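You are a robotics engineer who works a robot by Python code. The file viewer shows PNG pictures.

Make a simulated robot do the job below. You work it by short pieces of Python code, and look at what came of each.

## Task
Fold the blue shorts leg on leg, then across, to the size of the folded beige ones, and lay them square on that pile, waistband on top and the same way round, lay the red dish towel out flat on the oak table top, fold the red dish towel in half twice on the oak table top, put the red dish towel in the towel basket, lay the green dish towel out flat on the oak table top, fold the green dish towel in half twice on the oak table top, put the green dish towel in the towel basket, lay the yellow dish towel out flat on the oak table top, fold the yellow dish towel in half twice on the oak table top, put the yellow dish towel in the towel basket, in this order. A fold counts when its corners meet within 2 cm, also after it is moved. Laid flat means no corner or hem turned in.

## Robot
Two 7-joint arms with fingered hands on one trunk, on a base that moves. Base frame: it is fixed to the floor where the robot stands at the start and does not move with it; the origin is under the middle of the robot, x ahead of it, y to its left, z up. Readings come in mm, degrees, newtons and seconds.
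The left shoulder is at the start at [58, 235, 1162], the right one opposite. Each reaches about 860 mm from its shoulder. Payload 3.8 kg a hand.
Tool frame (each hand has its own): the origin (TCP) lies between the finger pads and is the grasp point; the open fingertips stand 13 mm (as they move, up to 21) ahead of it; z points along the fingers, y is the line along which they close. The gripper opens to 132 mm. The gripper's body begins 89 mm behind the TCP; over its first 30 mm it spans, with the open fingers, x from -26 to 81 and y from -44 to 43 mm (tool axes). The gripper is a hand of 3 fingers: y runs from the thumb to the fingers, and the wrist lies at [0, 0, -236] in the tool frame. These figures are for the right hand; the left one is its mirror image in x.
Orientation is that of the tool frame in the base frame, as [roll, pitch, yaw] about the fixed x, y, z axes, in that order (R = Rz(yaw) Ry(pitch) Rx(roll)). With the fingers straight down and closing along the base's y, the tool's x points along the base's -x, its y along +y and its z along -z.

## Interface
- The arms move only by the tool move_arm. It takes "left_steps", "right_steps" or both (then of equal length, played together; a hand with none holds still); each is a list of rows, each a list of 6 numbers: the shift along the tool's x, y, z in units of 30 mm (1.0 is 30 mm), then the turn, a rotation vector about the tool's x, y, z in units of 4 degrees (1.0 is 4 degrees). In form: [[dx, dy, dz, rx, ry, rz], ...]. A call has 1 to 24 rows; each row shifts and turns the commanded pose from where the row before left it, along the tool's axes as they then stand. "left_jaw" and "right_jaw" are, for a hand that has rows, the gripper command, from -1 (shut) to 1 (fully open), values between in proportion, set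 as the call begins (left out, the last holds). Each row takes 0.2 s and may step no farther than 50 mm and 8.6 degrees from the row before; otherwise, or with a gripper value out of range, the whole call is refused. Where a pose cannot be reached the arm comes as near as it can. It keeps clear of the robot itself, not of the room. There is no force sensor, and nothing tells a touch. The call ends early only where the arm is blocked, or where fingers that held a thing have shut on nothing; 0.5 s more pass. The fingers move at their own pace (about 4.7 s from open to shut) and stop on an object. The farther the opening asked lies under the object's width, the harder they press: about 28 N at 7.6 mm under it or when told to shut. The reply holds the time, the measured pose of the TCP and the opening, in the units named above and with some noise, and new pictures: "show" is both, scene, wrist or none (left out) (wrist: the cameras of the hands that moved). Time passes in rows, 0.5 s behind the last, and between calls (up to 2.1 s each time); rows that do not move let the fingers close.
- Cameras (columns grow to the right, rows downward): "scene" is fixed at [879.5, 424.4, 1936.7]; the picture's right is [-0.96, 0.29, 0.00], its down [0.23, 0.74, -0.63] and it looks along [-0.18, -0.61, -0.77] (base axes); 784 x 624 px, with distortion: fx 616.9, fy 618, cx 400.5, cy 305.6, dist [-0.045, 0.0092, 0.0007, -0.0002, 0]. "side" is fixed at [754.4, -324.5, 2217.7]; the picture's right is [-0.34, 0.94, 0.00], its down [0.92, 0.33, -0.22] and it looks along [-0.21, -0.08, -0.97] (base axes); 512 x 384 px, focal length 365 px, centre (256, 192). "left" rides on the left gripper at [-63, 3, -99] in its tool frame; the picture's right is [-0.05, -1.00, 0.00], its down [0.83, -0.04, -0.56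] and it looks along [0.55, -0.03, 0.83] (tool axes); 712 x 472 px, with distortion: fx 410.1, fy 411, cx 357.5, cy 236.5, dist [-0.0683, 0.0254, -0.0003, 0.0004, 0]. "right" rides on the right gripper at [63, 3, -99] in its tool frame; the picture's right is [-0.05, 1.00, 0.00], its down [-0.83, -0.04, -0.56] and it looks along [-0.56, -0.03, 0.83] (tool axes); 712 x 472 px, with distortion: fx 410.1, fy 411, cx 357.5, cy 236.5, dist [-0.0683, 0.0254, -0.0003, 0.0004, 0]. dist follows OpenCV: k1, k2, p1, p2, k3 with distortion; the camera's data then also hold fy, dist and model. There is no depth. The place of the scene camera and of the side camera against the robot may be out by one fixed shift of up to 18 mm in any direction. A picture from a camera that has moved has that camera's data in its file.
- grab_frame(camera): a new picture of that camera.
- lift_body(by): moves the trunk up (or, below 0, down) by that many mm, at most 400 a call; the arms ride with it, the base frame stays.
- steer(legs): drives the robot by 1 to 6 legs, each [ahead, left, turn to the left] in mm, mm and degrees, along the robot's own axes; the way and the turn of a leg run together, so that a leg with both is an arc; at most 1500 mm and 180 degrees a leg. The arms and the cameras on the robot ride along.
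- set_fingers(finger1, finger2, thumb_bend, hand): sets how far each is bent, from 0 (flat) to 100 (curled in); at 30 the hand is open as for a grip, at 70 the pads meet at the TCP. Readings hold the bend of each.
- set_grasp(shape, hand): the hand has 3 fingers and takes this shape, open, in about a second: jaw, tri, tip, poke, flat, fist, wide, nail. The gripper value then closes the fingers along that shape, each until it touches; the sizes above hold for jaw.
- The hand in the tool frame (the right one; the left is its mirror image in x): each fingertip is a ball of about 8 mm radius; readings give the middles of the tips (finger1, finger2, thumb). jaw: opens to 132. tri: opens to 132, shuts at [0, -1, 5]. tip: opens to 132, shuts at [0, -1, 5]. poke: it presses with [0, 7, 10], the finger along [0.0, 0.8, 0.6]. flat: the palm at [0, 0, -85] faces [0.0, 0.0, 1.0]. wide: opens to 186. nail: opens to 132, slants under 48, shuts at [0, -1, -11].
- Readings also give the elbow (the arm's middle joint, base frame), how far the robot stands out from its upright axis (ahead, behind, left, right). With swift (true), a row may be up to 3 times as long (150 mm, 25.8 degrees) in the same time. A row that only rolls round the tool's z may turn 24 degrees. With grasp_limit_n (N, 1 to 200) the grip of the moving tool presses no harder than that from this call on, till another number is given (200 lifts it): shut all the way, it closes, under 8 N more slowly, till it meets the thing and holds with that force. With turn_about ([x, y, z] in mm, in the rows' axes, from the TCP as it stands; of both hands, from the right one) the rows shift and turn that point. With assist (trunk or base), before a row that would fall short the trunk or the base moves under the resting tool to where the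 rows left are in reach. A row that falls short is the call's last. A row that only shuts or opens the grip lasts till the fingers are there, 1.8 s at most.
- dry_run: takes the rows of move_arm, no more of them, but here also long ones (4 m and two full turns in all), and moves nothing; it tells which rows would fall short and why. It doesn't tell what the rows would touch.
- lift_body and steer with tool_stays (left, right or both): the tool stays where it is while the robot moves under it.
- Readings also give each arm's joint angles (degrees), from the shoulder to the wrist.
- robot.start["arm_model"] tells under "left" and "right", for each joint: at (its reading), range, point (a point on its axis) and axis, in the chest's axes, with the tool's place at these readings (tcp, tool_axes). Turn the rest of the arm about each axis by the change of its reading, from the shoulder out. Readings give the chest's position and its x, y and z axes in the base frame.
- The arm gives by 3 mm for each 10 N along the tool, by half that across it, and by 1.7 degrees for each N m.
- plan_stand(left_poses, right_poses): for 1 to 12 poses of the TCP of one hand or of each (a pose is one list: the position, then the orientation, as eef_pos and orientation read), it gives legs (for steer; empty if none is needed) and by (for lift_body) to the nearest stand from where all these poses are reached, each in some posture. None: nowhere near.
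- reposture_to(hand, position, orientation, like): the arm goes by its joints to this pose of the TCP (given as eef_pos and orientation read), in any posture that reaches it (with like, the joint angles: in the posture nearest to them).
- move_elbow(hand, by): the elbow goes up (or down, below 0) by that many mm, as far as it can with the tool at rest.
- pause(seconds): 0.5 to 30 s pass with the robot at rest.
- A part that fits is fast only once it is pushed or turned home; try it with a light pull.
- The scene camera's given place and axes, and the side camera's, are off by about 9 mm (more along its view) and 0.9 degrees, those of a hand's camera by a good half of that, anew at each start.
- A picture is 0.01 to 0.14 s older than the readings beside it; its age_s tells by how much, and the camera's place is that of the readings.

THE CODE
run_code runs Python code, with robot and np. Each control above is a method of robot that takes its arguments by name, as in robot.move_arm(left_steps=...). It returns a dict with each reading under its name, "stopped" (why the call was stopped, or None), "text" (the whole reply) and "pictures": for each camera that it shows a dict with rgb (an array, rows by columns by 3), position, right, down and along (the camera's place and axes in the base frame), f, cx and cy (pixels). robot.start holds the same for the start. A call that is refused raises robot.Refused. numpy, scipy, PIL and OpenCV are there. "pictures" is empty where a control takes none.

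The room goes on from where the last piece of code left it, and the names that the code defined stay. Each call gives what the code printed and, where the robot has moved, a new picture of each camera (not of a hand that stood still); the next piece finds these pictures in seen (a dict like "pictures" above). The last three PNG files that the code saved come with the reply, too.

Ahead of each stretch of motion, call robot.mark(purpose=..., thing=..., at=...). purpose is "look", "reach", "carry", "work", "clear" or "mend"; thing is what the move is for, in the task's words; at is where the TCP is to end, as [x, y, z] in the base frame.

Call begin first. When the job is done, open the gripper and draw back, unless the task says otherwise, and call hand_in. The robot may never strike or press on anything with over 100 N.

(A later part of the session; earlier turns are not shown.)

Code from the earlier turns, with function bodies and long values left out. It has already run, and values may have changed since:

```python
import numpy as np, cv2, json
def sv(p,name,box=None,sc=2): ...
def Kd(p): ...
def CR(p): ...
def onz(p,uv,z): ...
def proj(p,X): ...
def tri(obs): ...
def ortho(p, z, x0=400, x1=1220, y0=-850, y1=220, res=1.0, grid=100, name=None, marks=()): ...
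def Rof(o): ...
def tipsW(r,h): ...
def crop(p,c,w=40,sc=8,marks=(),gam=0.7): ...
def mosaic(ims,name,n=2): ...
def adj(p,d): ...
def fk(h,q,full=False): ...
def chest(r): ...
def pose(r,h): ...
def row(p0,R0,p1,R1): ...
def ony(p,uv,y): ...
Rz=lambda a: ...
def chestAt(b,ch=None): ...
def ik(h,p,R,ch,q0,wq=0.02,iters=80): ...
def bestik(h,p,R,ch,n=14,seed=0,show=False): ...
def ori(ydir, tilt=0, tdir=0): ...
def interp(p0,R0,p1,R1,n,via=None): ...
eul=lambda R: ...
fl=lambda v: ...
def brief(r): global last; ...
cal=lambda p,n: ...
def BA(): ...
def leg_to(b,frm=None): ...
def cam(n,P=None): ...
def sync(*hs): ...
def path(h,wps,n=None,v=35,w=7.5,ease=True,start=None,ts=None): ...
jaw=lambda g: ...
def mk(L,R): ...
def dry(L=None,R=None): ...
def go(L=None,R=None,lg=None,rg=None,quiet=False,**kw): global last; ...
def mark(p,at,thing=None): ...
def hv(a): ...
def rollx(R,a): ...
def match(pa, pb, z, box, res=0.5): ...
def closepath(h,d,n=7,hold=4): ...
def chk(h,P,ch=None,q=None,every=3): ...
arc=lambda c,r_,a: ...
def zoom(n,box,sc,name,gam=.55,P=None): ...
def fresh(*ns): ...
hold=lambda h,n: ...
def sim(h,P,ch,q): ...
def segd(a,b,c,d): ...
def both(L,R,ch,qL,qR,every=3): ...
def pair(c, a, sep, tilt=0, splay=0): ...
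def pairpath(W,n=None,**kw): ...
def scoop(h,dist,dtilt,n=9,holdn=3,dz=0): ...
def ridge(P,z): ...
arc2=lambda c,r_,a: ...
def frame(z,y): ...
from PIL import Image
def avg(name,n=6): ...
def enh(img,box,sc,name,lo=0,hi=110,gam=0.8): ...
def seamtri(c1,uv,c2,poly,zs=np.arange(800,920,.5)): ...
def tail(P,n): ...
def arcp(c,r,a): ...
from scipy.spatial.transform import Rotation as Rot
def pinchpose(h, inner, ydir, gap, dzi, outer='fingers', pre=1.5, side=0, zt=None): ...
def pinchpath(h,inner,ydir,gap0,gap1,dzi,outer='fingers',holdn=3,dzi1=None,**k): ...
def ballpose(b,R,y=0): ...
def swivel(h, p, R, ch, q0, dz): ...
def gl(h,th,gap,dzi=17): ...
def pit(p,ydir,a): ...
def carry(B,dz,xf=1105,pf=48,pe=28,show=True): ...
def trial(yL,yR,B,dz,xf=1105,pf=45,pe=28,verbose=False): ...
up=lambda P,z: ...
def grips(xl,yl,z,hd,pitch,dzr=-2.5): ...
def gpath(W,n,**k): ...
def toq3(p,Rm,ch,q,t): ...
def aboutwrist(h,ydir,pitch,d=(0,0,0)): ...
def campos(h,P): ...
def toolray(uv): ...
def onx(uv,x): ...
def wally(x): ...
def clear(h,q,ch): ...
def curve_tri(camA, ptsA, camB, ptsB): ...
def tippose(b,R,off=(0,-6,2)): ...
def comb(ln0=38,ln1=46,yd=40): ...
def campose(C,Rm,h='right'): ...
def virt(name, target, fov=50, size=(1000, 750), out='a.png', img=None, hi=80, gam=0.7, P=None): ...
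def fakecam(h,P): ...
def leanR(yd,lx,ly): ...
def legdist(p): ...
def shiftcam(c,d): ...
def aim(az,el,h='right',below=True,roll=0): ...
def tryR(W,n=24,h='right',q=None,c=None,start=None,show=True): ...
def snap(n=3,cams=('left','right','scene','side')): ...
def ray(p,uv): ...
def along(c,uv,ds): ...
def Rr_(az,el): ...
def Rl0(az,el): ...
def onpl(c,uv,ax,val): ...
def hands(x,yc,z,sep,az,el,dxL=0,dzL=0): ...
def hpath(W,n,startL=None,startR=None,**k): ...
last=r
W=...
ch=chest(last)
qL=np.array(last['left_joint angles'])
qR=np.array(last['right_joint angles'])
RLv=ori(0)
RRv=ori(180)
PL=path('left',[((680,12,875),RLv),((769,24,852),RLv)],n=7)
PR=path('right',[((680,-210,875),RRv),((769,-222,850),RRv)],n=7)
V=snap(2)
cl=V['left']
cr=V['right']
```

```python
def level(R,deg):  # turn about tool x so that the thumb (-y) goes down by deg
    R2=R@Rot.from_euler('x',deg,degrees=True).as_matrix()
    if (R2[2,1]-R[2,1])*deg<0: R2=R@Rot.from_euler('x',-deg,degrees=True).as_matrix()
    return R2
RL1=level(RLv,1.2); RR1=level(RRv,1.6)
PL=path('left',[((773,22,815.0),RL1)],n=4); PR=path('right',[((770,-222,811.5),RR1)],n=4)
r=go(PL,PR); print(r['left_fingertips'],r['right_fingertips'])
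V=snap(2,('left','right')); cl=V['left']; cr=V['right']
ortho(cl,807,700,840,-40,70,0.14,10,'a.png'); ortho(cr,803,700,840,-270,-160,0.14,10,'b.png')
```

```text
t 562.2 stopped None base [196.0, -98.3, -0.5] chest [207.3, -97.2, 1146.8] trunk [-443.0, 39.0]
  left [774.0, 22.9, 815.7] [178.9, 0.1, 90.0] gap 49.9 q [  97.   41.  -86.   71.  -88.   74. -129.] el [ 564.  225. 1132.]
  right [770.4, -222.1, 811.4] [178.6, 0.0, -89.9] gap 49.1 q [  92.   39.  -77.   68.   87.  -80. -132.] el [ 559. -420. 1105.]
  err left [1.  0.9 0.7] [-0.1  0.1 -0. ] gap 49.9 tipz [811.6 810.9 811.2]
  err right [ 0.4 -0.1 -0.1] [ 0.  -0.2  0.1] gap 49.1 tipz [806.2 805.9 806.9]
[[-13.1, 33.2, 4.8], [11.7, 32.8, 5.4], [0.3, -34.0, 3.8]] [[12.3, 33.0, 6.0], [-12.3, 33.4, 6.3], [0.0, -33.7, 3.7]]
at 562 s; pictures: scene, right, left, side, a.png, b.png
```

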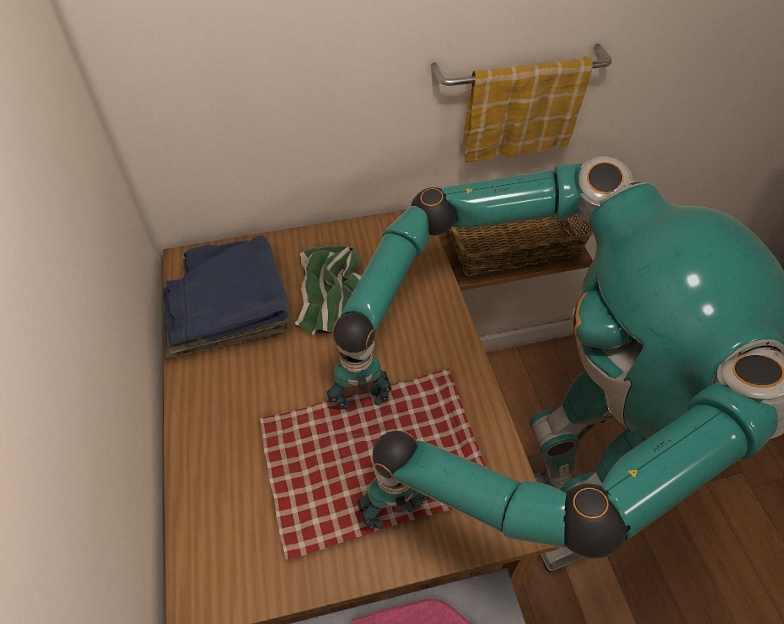

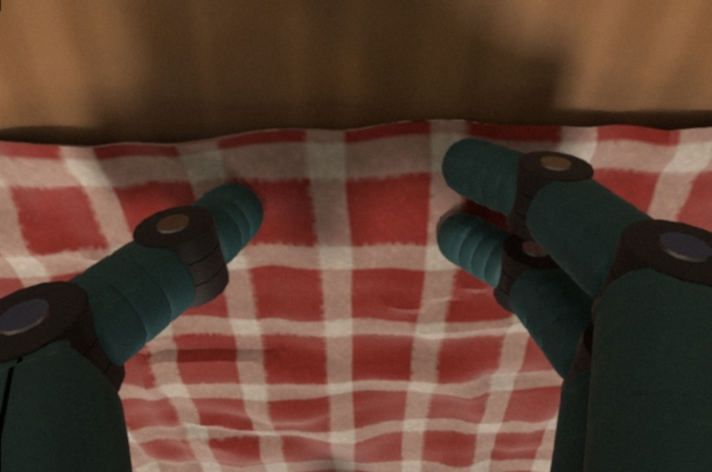

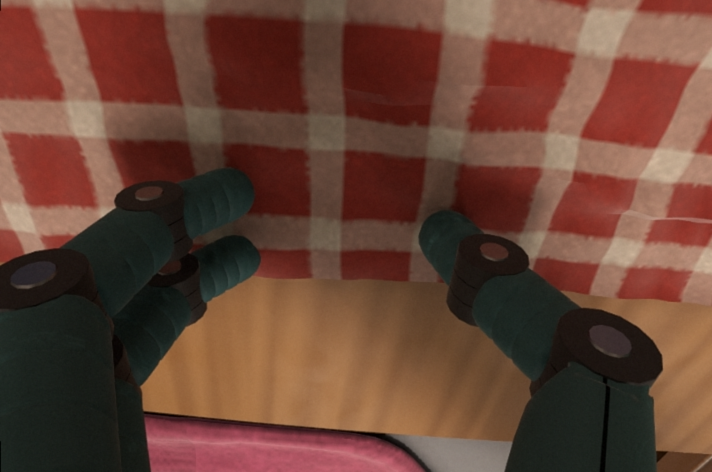

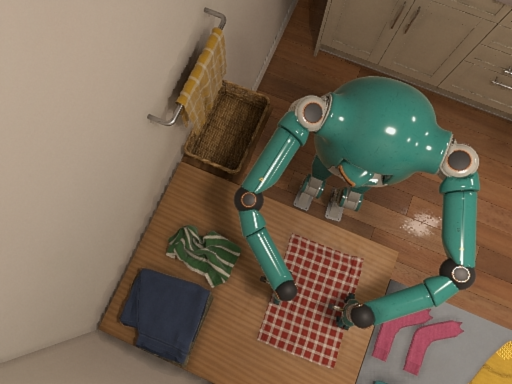

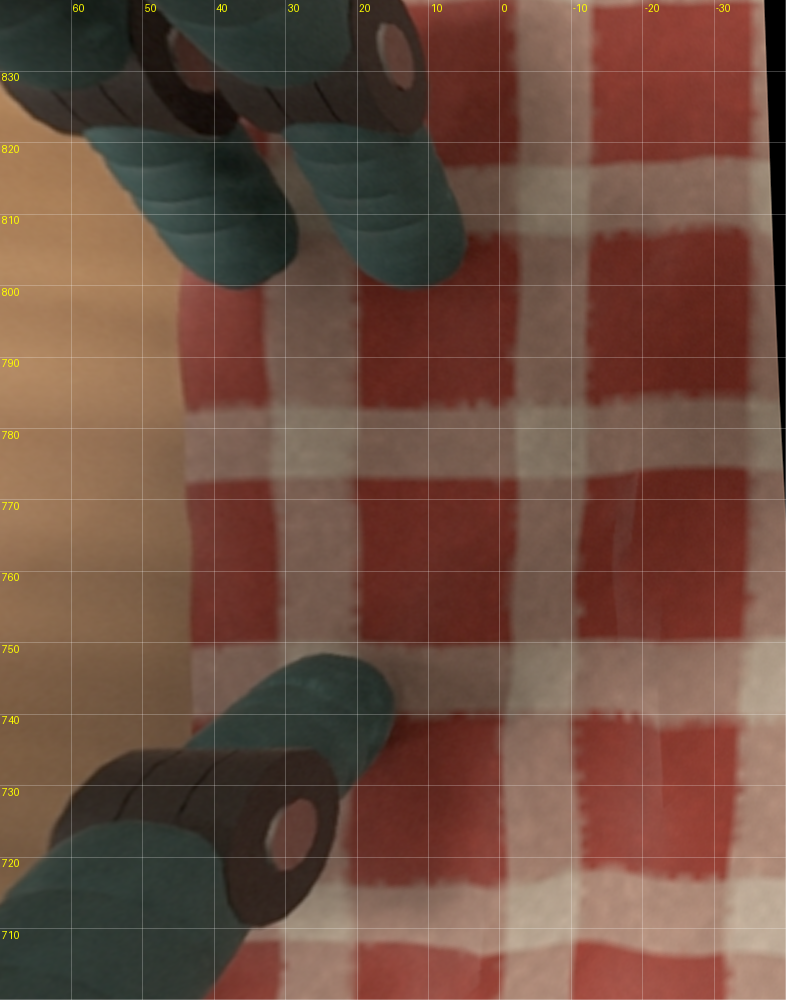

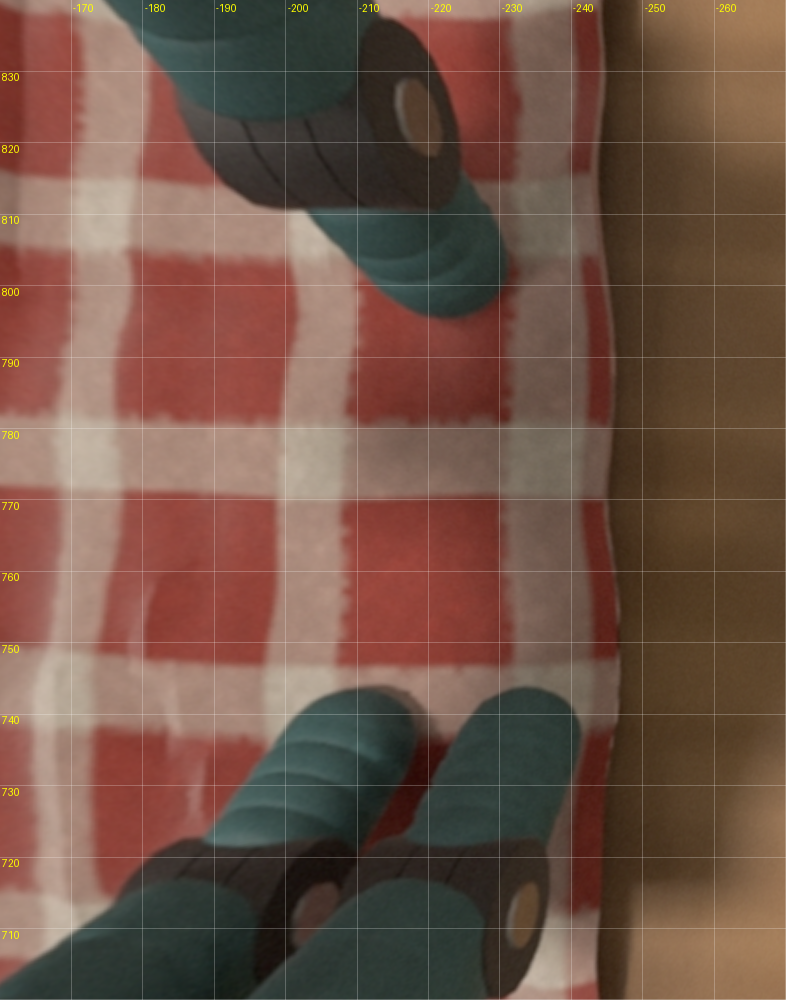

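```python
PL=path('left',[((773,22,812.8),RL1)],n=1); PR=path('right',[((771.3,-222,809.5),RR1)],n=1)
r=go(PL,PR)
PL=[(np.array([773,22,z]),RL1) for z in (812.8,812.8,812.8,813,813.2,813.5,813.8,814,814,814,814)]
PR=[(np.array([771.3,-222,z]),RR1) for z in (809.5,809.5,809.5,809.7,809.9,810.1,810.3,810.5,810.5,810.5,810.5)]
mark('work',(772,-100,812))
r=go(PL,PR,lg=0,rg=0); print(r['left_fingertips'],r['right_fingertips'])
V=snap(2); cs=V['scene']; cd=V['side']
ortho(cs,802,520,1050,-350,150,0.5,50,'a.png'); ortho(cd,802,520,1050,-350,150,0.5,50,'b.png')
```

```text
t 562.9 stopped None base [196.0, -98.3, -0.5] chest [206.7, -97.1, 1147.4] trunk [-443.0, 39.0]
  left [774.1, 22.9, 815.4] [179.0, 0.1, 90.0] gap 50.3 q [  96.   41.  -86.   71.  -88.   74. -130.] el [ 565.  225. 1131.]
  right [771.5, -222.2, 810.4] [178.1, 0.1, -90.0] gap 49.5 q [  92.   38.  -77.   66.   87.  -80. -133.] el [ 560. -416. 1104.]
  err left [1.1 0.9 2.6] [-0.1  0.2 -0. ] gap 50.3 tipz [811.2 810.6 811. ]
  err right [ 0.2 -0.2  0.9] [0.1 0.3 0. ] gap 49.5 tipz [806.9 805.2 805.6]
t 568.0 stopped None base [196.0, -98.3, -0.5] chest [206.8, -97.1, 1147.2] trunk [-443.0, 39.0]
  left [773.2, 21.4, 816.5] [179.0, 0.2, 90.0] gap 0.0 q [  97.   41.  -86.   71.  -88.   74. -129.] el [ 565.  225. 1132.]
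  right [772.2, -222.1, 811.3] [178.3, 0.1, -90.0] gap 0.0 q [  92.   38.  -77.   66.   87.  -80. -133.] el [ 560. -417. 1104.]
  err left [ 0.2 -0.6  2.5] [-0.2  0.2 -0. ] gap 0.0 tipz [809.8 811.7 811.4]
  err right [ 0.9 -0.1  0.8] [0.1 0.1 0. ] gap 0.0 tipz [805.  804.9 806.4]
[[-11.8, 3.9, 6.8], [11.9, 4.3, 4.8], [-0.4, -10.0, 4.9]] [[11.7, 5.4, 6.4], [-11.5, 6.9, 6.6], [-0.7, -7.6, 4.7]]
at 568 s; pictures: scene, right, left, side, a.png, b.png
```

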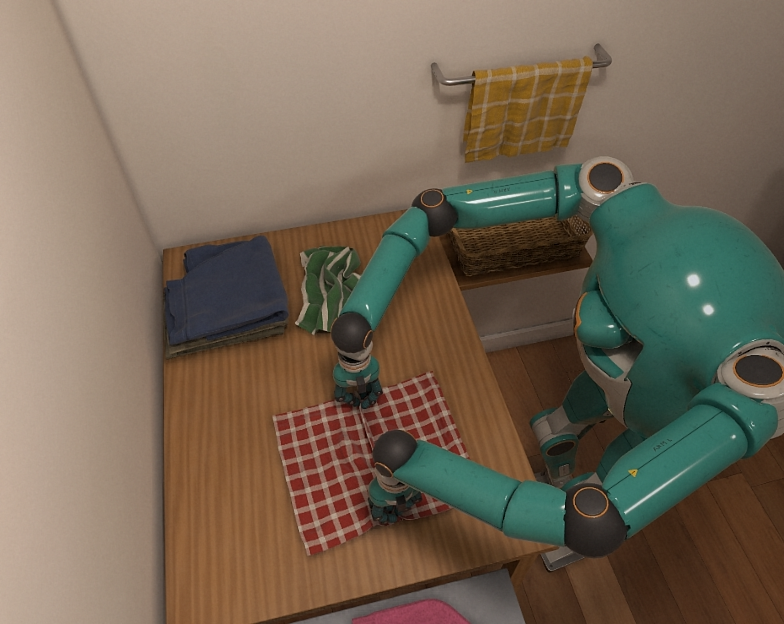

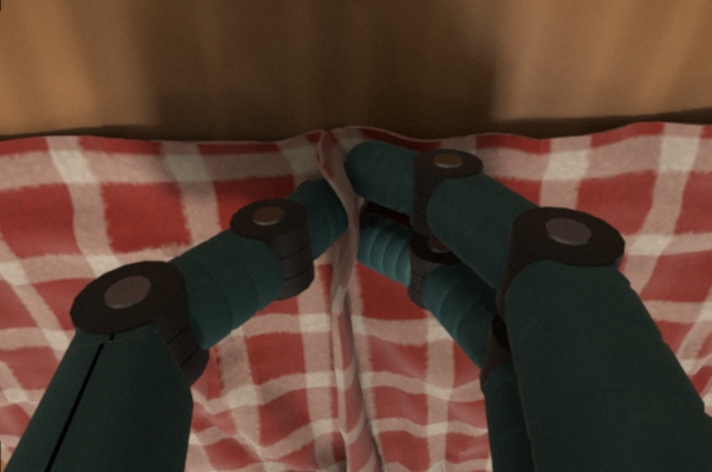

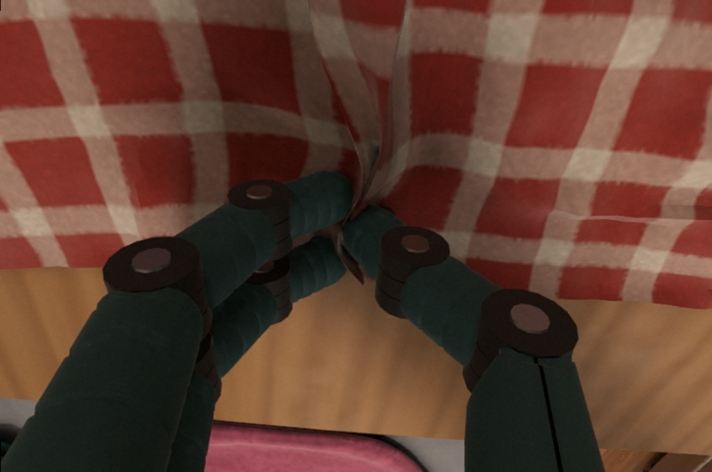

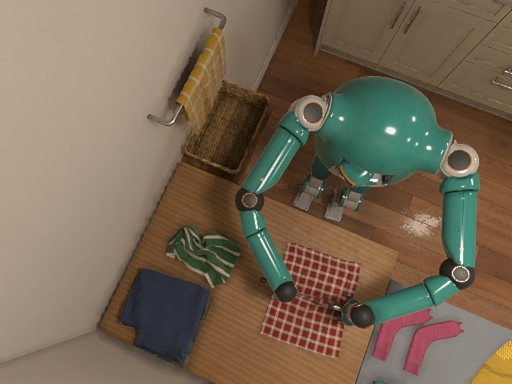

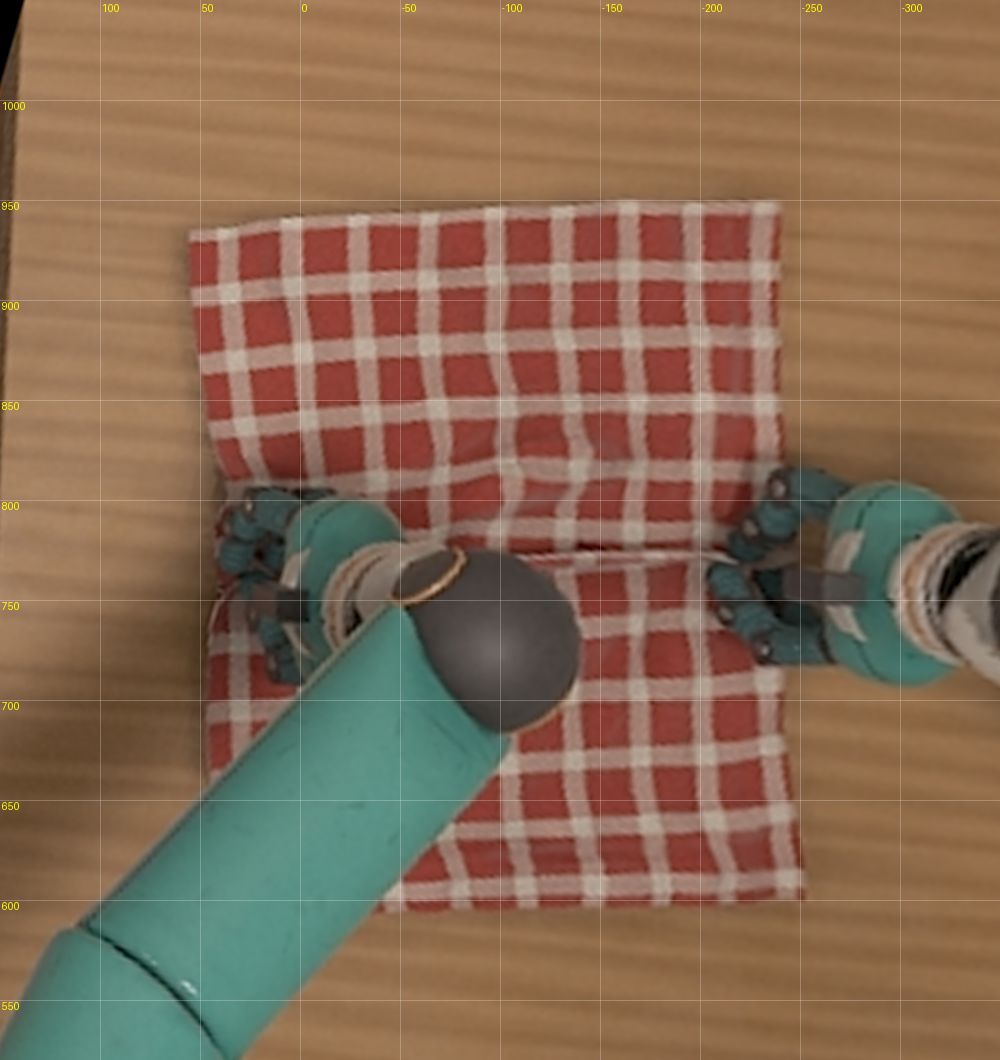

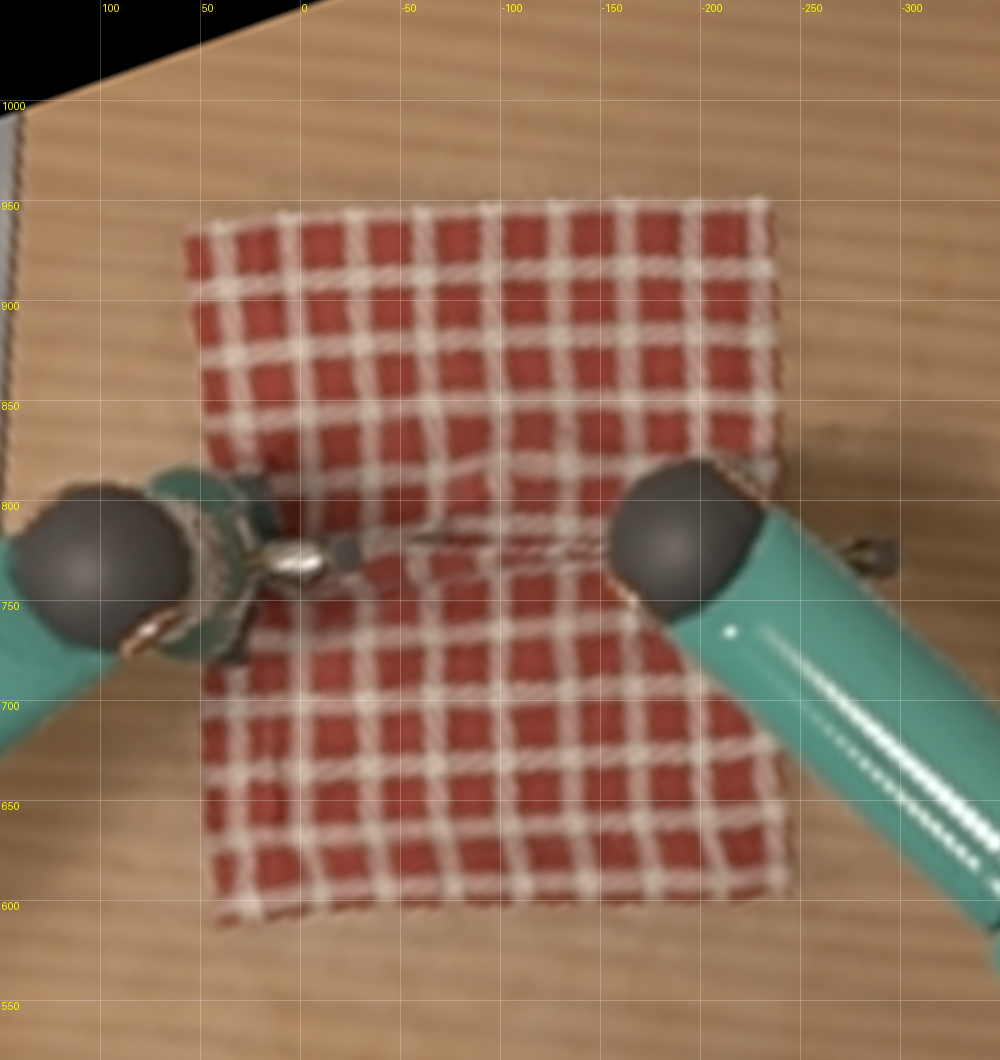

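```python
mark('mend',(770,-100,812))
PL=[(np.array([773,22,z]),RL1) for z in (813.6,813.2,817,820.5)]; PR=[(np.array([771.3,-222,z]),RR1) for z in (810.2,809.8,813,816.5)]
r=go(PL,PR,lg=8,rg=8); print(r['left_fingertips'],r['right_fingertips'])
PL=[(np.array([x,22,z]),RL1) for x,z in ((770.5,820.5),(768.5,820),(768.5,815),(768.5,813))]; PR=[(np.array([x,-222,z]),RR1) for x,z in ((773,816.5),(774.8,816),(774.8,811.5),(774.8,809.5))]
r=go(PL,PR,lg=17,rg=15); print(r['left_fingertips'],r['right_fingertips'])
V=snap(2); cs=V['scene']; cd=V['side']; cl=V['left']; cr=V['right']
ortho(cl,807,700,840,-40,70,0.14,10,'a.png'); ortho(cr,803,700,840,-270,-160,0.14,10,'b.png'); ortho(cd,802,520,1050,-350,150,0.5,50,'c.png')
```

```text
t 569.9 stopped None base [196.0, -98.3, -0.5] chest [207.5, -97.1, 1147.2] trunk [-443.0, 39.0]
  left [774.1, 22.7, 820.7] [178.9, 0.1, 90.0] gap 6.6 q [  98.   41.  -88.   71.  -87.   73. -129.] el [ 565.  225. 1138.]
  right [772.1, -222.0, 816.0] [178.2, 0.1, -89.9] gap 6.6 q [  92.   39.  -77.   67.   87.  -81. -133.] el [ 560. -418. 1107.]
  err left [1.1 0.7 0.2] [-0.1  0.1 -0. ] gap 6.6 tipz [816.8 816.8 819.4]
  err right [ 0.8  0.  -0.5] [0.1 0.2 0.1] gap 6.6 tipz [812.9 812.4 813.8]
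[[-11.4, 8.8, 4.1], [11.5, 8.9, 4.1], [0.7, -6.8, 1.2]] [[11.8, 8.3, 3.3], [-12.2, 7.1, 3.8], [-0.8, -7.1, 2.0]]
t 571.3 stopped None base [196.0, -98.3, -0.5] chest [206.5, -97.2, 1147.6] trunk [-443.0, 39.0]
  left [770.2, 22.5, 815.9] [178.8, 0.1, 90.0] gap 16.4 q [  97.   42.  -88.   72.  -88.   72. -128.] el [ 564.  227. 1136.]
  right [775.9, -222.0, 810.4] [178.3, 0.1, -89.9] gap 16.4 q [  92.   38.  -77.   65.   87.  -80. -134.] el [ 560. -413. 1103.]
  err left [1.7 0.5 2.9] [-0.1  0.  -0. ] gap 16.4 tipz [811.2 811.  811. ]
  err right [1.1 0.  0.9] [0.1 0.1 0.1] gap 16.4 tipz [805.1 806.6 806.1]
[[-11.7, 15.8, 5.1], [11.8, 15.7, 5.2], [-0.2, -16.9, 4.5]] [[12.1, 14.3, 5.7], [-12.0, 15.3, 4.3], [-0.4, -16.7, 3.8]]
at 571 s; pictures: scene, right, left, side, a.png, b.png, c.png
```

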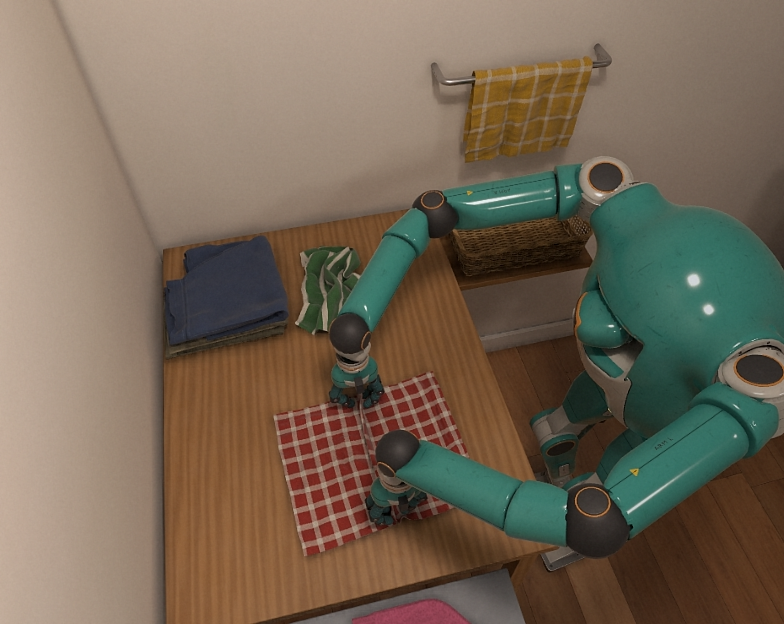

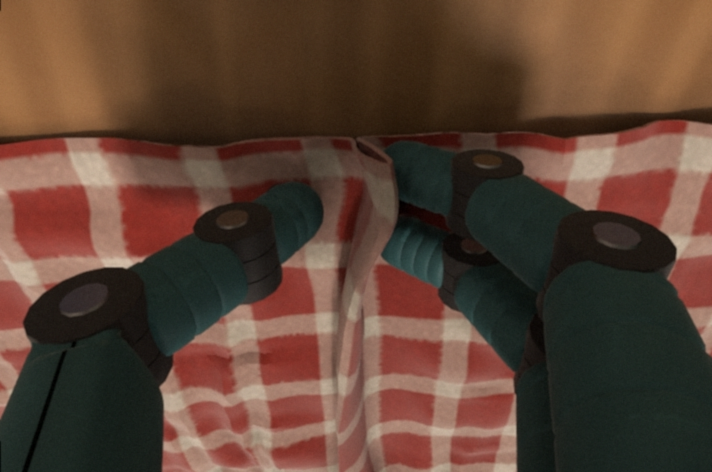

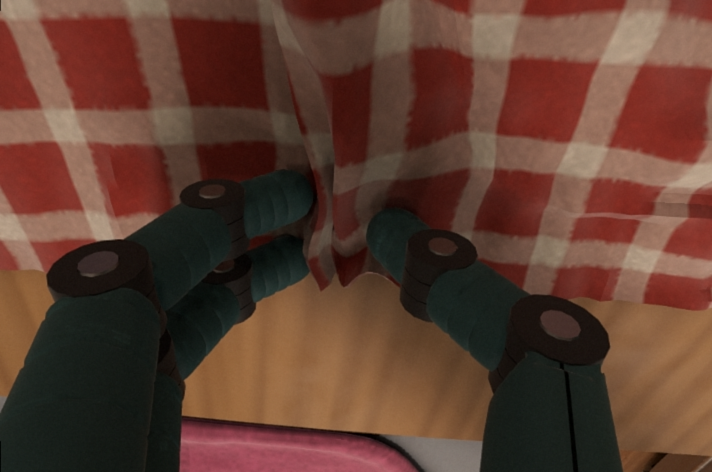

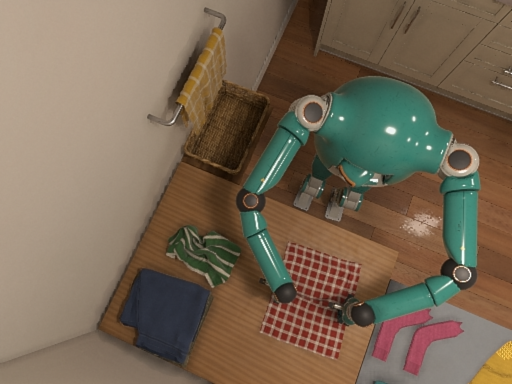

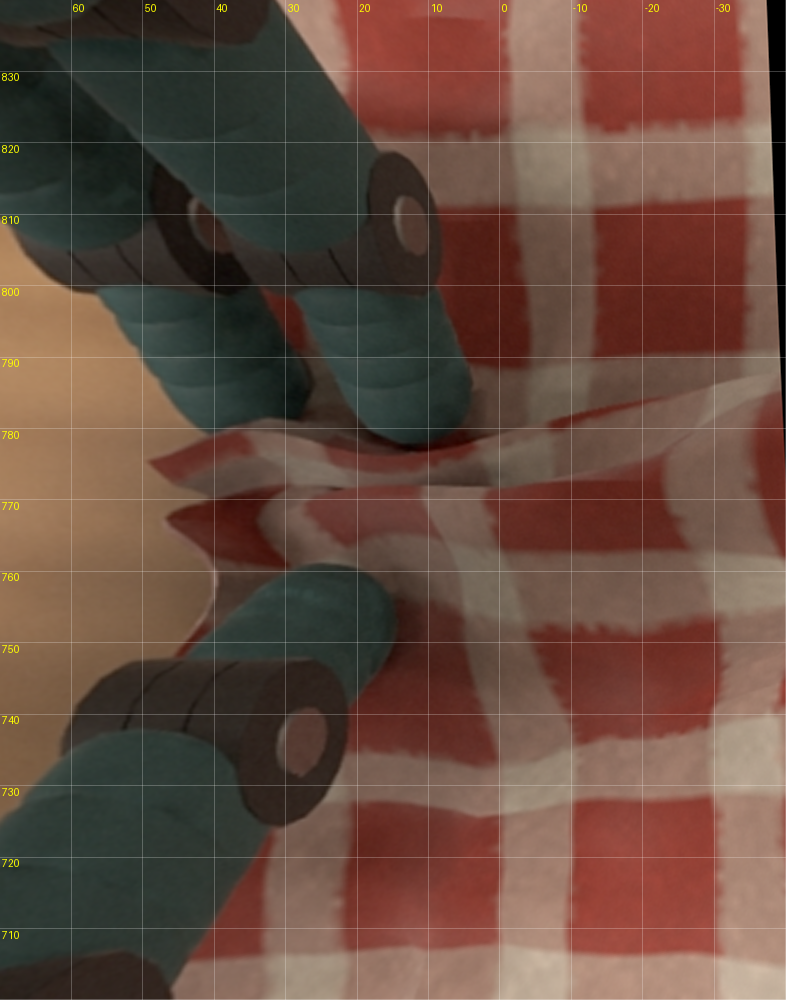

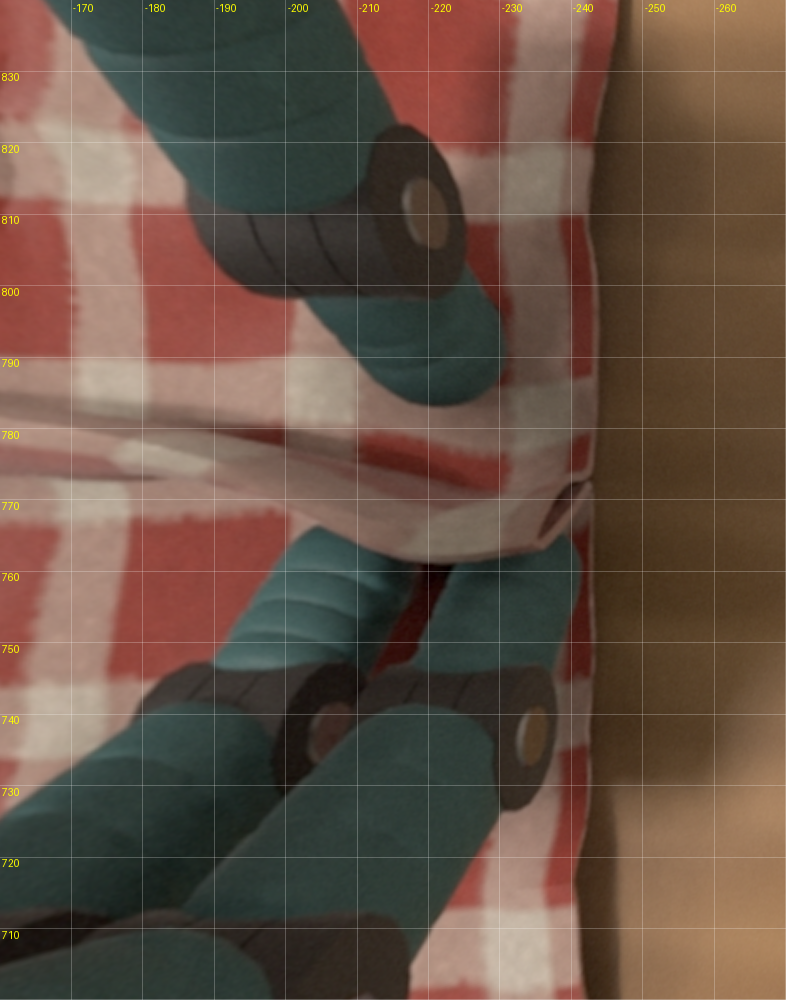

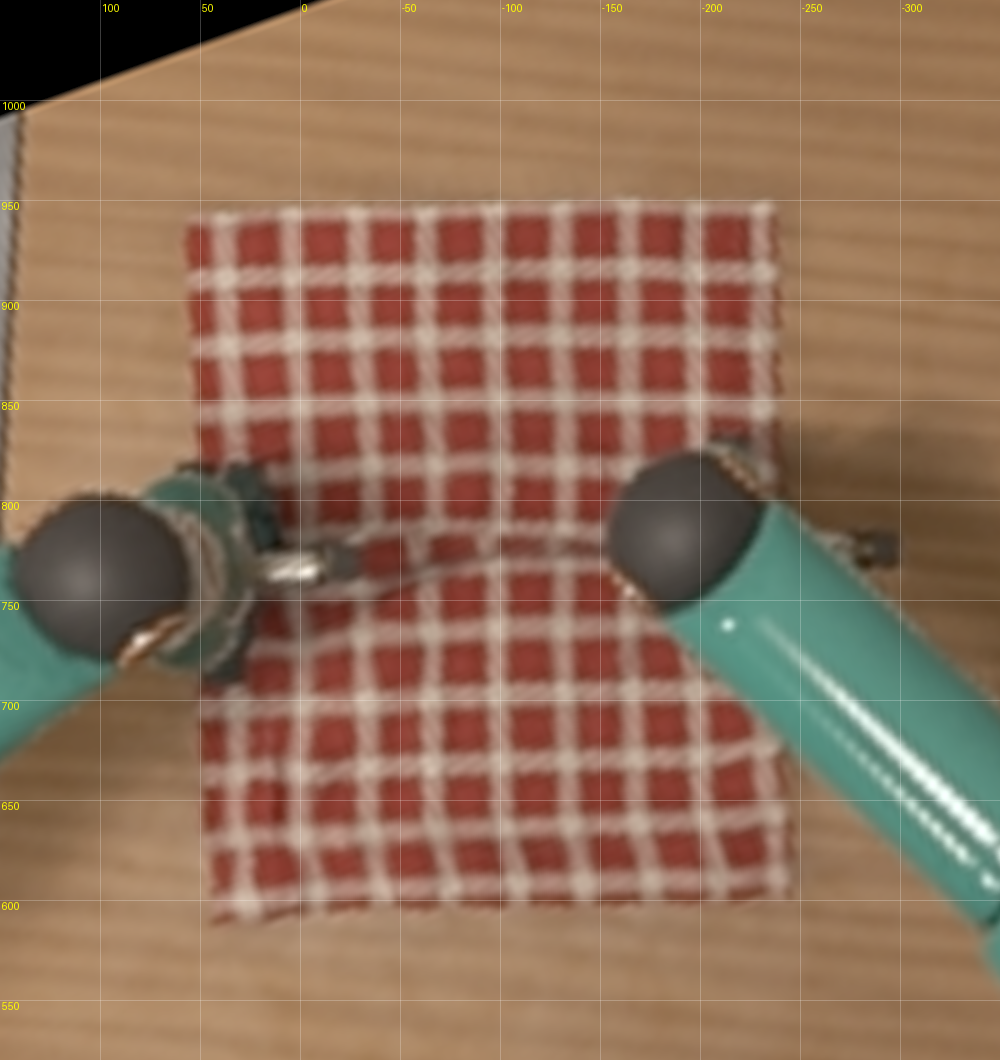

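```python
import inspect
mark('work',(772,-100,812))
L=[(np.array([768.5,22,813.3]),RL1)]*5
R=[(np.array([774.8,-222,809.8]),RR1)]*5
r=go(L,R,lg=0,rg=0)
print(last['left_fingertips'],last['right_fingertips'])
S=snap()
a=ortho(S['scene'],802,560,980,-290,110,0.5,50,'a.png')
Image.fromarray(np.hstack([S['left']['rgb'],S['right']['rgb']]).astype('u1')).save('b.png')
```

```text
t 573.8 stopped None base [196.0, -98.3, -0.5] chest [206.2, -97.1, 1147.5] trunk [-443.0, 39.0]
  left [769.3, 21.8, 816.8] [178.9, 0.1, 90.0] gap 0.0 q [  97.   42.  -88.   72.  -88.   73. -128.] el [ 564.  227. 1136.]
  right [775.3, -221.2, 811.9] [178.2, 0.2, -89.9] gap 0.0 q [  92.   38.  -76.   65.   87.  -81. -134.] el [ 560. -413. 1104.]
  err left [ 0.8 -0.2  3.5] [-0.1  0.1 -0. ] gap 0.0 tipz [810.3 811.6 811.8]
  err right [0.5 0.8 2.1] [0.2 0.2 0.1] gap 0.0 tipz [806.2 806.1 806.5]
[[-11.9, 4.8, 6.6], [12.1, 6.4, 5.3], [0.4, -9.4, 4.8]] [[12.5, 5.5, 5.8], [-12.0, 6.7, 6.1], [-0.4, -8.2, 5.1]]
at 574 s; pictures: scene, right, left, side, a.png, b.png
```

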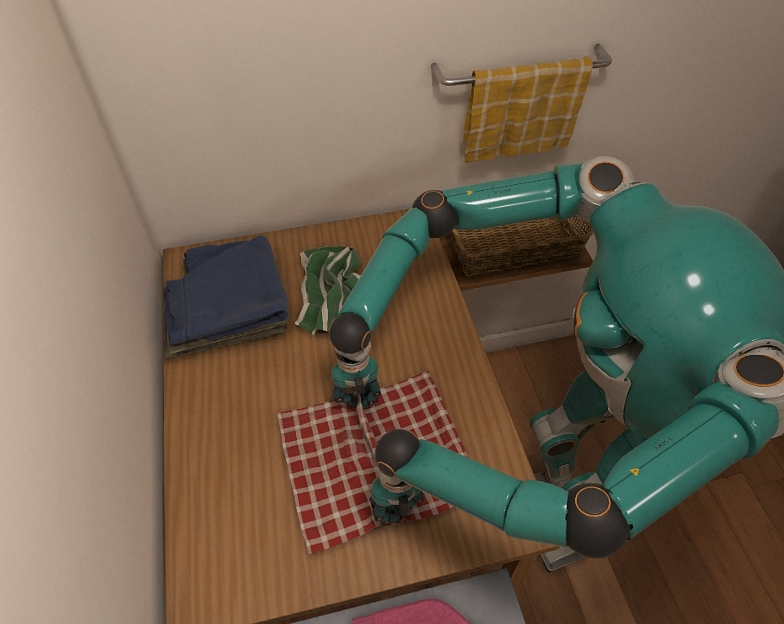

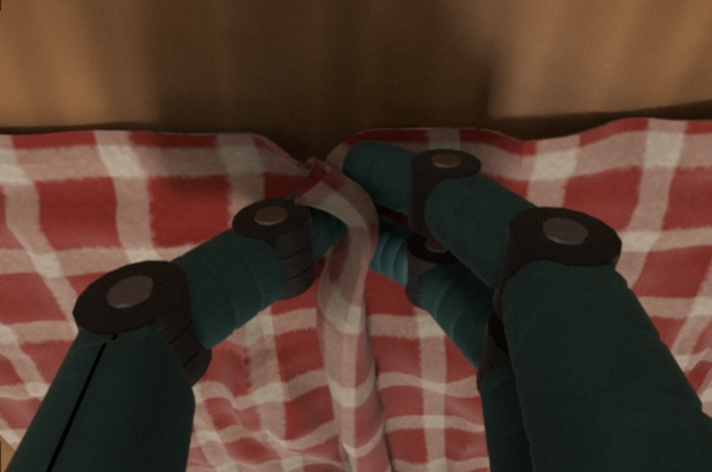

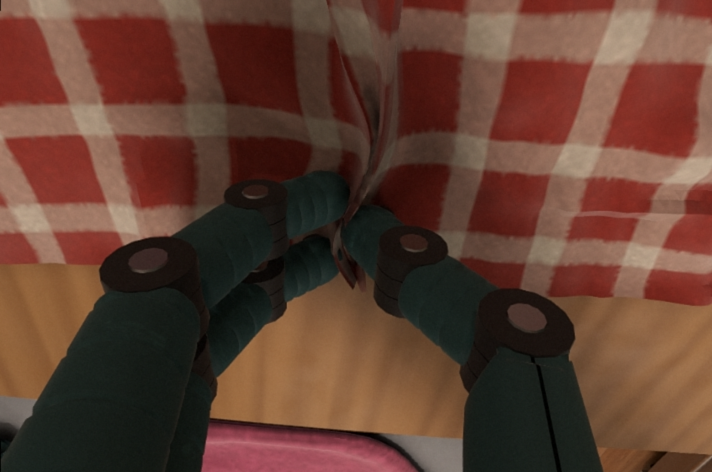

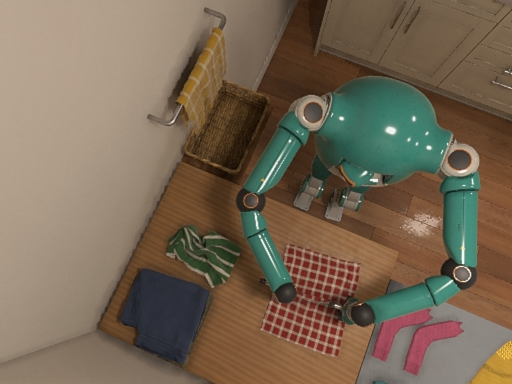

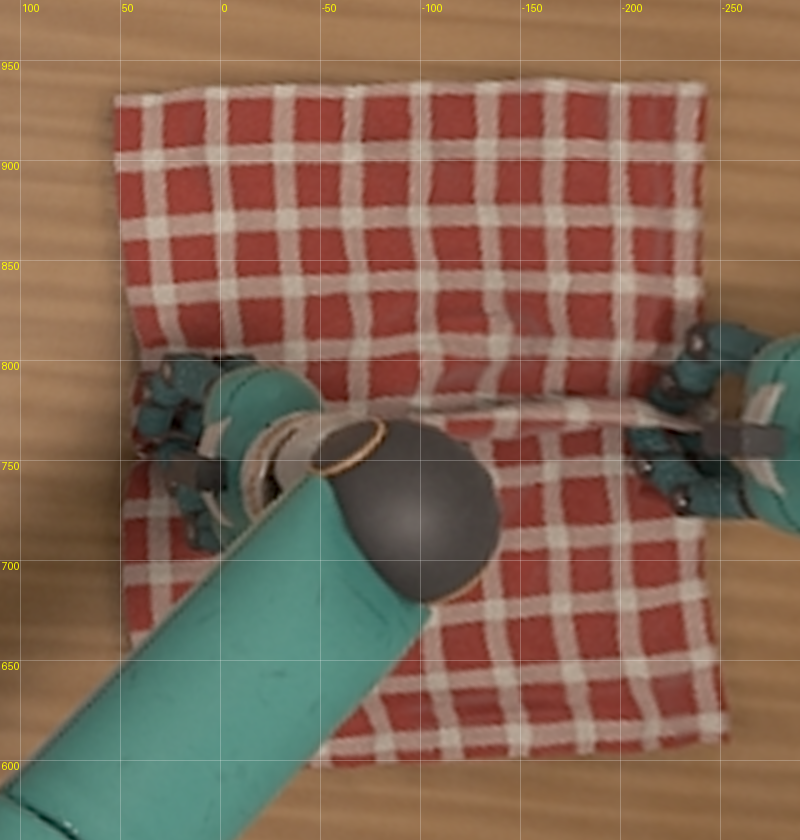

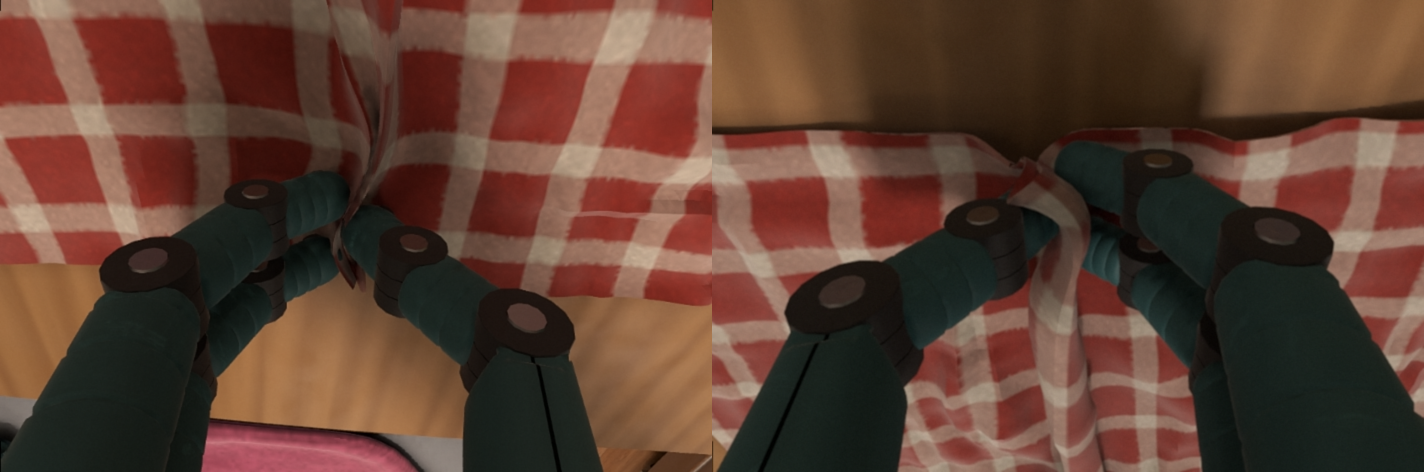

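```python
ortho(S['side'],802,560,980,-290,110,0.5,50,'a.png')
ortho(S['left'],806,560,980,-290,110,0.5,50,'b.png')
print(tipsW(last,'left'),tipsW(last,'right'))
```

```text
[[774.2   9.9 810.3]
 [775.8  33.9 811.6]
 [760.   22.2 811.8]] [[ 769.6 -233.7  806.2]
 [ 768.4 -209.2  806.1]
 [ 783.3 -220.8  806.5]]
at 574 s; pictures: a.png, b.png
```

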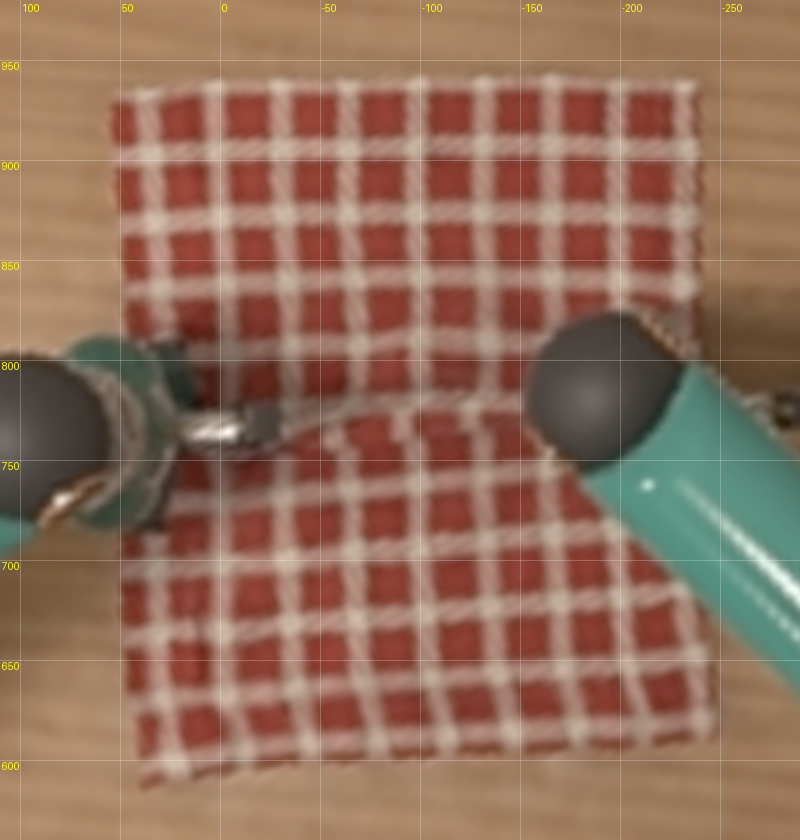

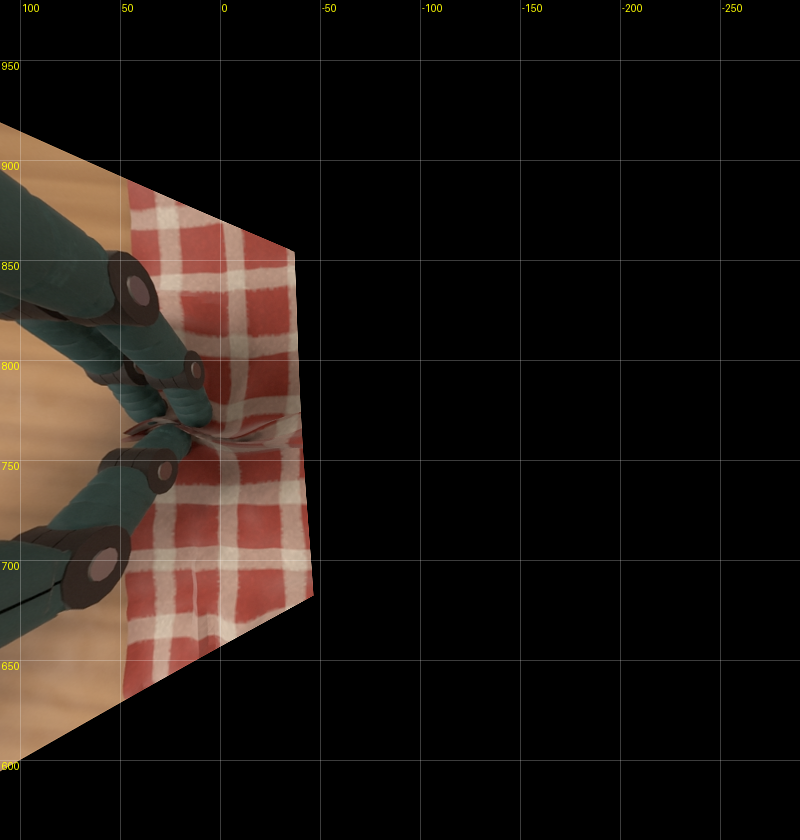

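```python
ch=chest(last); qL=np.array(last['left_joint angles']); qR=np.array(last['right_joint angles'])
WL=[((772,22,880),RL1),((795,22,970),RL1),((845,22,1022),RL1)]
WR=[((776,-221.5,876),RR1),((797,-221.5,966),RR1),((845,-221.5,1018),RR1)]
L=path('left',WL,n=13);R=path('right',WR,n=13)
both(L,R,ch,qL,qR)
print(dry(L,R))
s=sim('right',R,ch,qR);print([np.round(clear('right',a[1],ch)) for a in s][::3])
```

```text
0 L 0 [769.  22. 823.] [  98.   42.  -88.   73.  -87.   73. -128.] R 0 [ 775. -222.  819.] [  92.   38.  -76.   66.   87.  -81. -133.] elR [ 559. -415. 1109.] d 245
3 L 0 [772.  22. 881.] [ 102.   44.  -86.   75.  -84.   78. -128.] R 0 [ 776. -222.  877.] [  97.   41.  -74.   68.   90.  -86. -132.] elR [ 561. -421. 1138.] d 244
6 L 0 [784.  22. 939.] [ 107.   45.  -84.   71.  -81.   84. -131.] R 0 [ 786. -222.  935.] [ 102.   41.  -73.   65.   93.  -92. -134.] elR [ 563. -414. 1167.] d 244
9 L 0 [807.  22. 989.] [ 112.   42.  -82.   61.  -79.   89. -137.] R 0 [ 808. -222.  984.] [ 107.   38.  -72.   54.   94.  -96. -140.] elR [ 567. -387. 1193.] d 244
12 L 0 [ 845.   22. 1022.] [ 115.   32.  -82.   37.  -78.   94. -150.] R 0 [ 845. -222. 1018.] [ 114.   26.  -74.   25.   93. -100. -157.] elR [ 569. -311. 1211.] d 244
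every row is in reach
True
[array([272, 319, 530]), array([262, 314, 530]), array([265, 321, 531]), array([286, 347, 532]), array([316, 424, 534])]
at 574 s; pictures: scene, side
```

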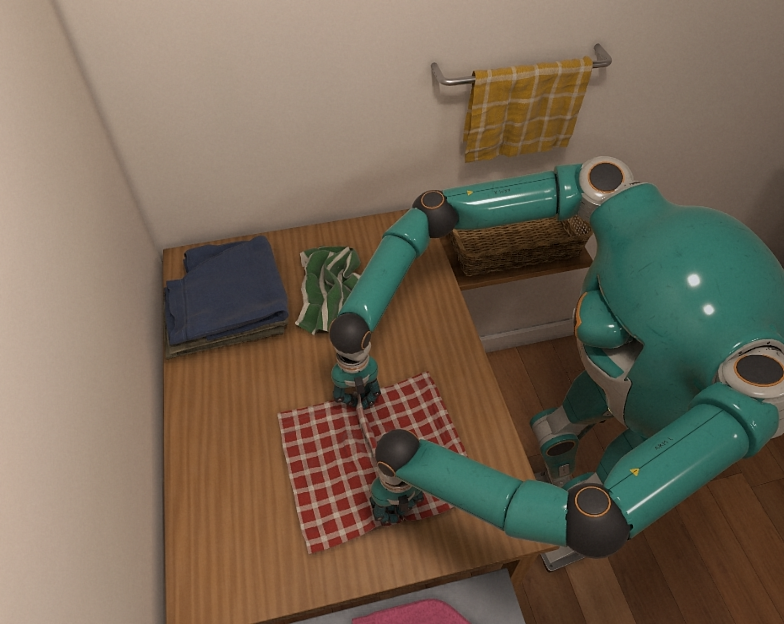

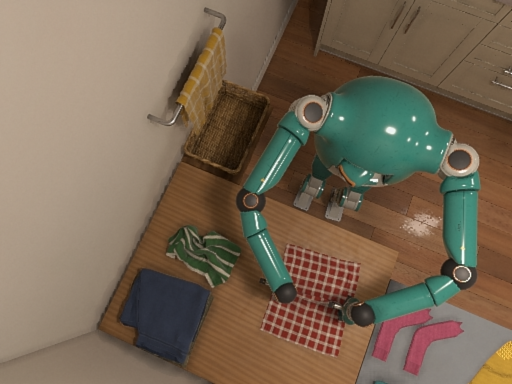

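```python
def HH(x,z,t,yl=22,yr=-221.5,dz=4): return ((x,yl,z+dz),ori(0,t,0)),((x,yr,z),ori(180,t,0))
W=[HH(795,966,6),HH(855,1020,16)]
L=path('left',[((772,22,880),RL1)]+[w[0] for w in W],n=13);R=path('right',[((776,-221.5,876),RR1)]+[w[1] for w in W],n=13)
both(L,R,ch,qL,qR,6)
if dry(L,R):
    mark('work',(855,-100,1020)); go(L,R)
print(last['left_fingertips'],last['right_fingertips'])
S=snap()
enh(S['scene']['rgb'],(230,300,490,580),3.5,'a.png')
```

```text
0 L 0 [769.  22. 823.] [  98.   42.  -88.   73.  -87.   73. -128.] R 0 [ 775. -222.  820.] [  92.   38.  -76.   66.   87.  -81. -133.] elR [ 559. -415. 1109.] d 245
6 L 0 [785.  22. 944.] [ 108.   47.  -84.   75.  -83.   82. -128.] R 0 [ 786. -222.  940.] [ 101.   44.  -73.   73.   89.  -88. -130.] elR [ 558. -431. 1172.] d 244
12 L 0 [ 855.   22. 1024.] [ 114.   44.  -82.   64.  -88.   81. -134.] R 0 [ 855. -222. 1020.] [ 109.   42.  -72.   64.   84.  -86. -135.] elR [ 561. -410. 1208.] d 244
every row is in reach
t 577.0 stopped None base [196.0, -98.3, -0.5] chest [207.4, -96.9, 1147.1] trunk [-443.0, 39.0]
  left [856.5, 22.6, 1024.4] [164.0, 0.1, 90.1] gap 0.0 q [ 114.   44.  -81.   64.  -88.   81. -134.] el [ 561.  212. 1232.]
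  right [855.6, -221.7, 1019.5] [-164.1, -0.1, -90.1] gap 0.0 q [ 108.   42.  -71.   64.   84.  -86. -135.] el [ 562. -410. 1205.]
  err left [1.5 0.6 0.4] [-0.1 -0.   0.1] gap 0.0 tipz [1019.4 1021.  1017.1]
  err right [ 0.6 -0.2 -0.5] [-0.1  0.1 -0.1] gap 0.0 tipz [1012.4 1011.8 1016.8]
[[-11.9, 4.8, 6.6], [12.1, 6.4, 5.3], [0.2, -8.2, 5.2]] [[12.5, 5.5, 5.8], [-12.0, 6.7, 6.1], [-0.4, -8.2, 5.1]]
at 579 s; pictures: scene, right, left, side, a.png
```

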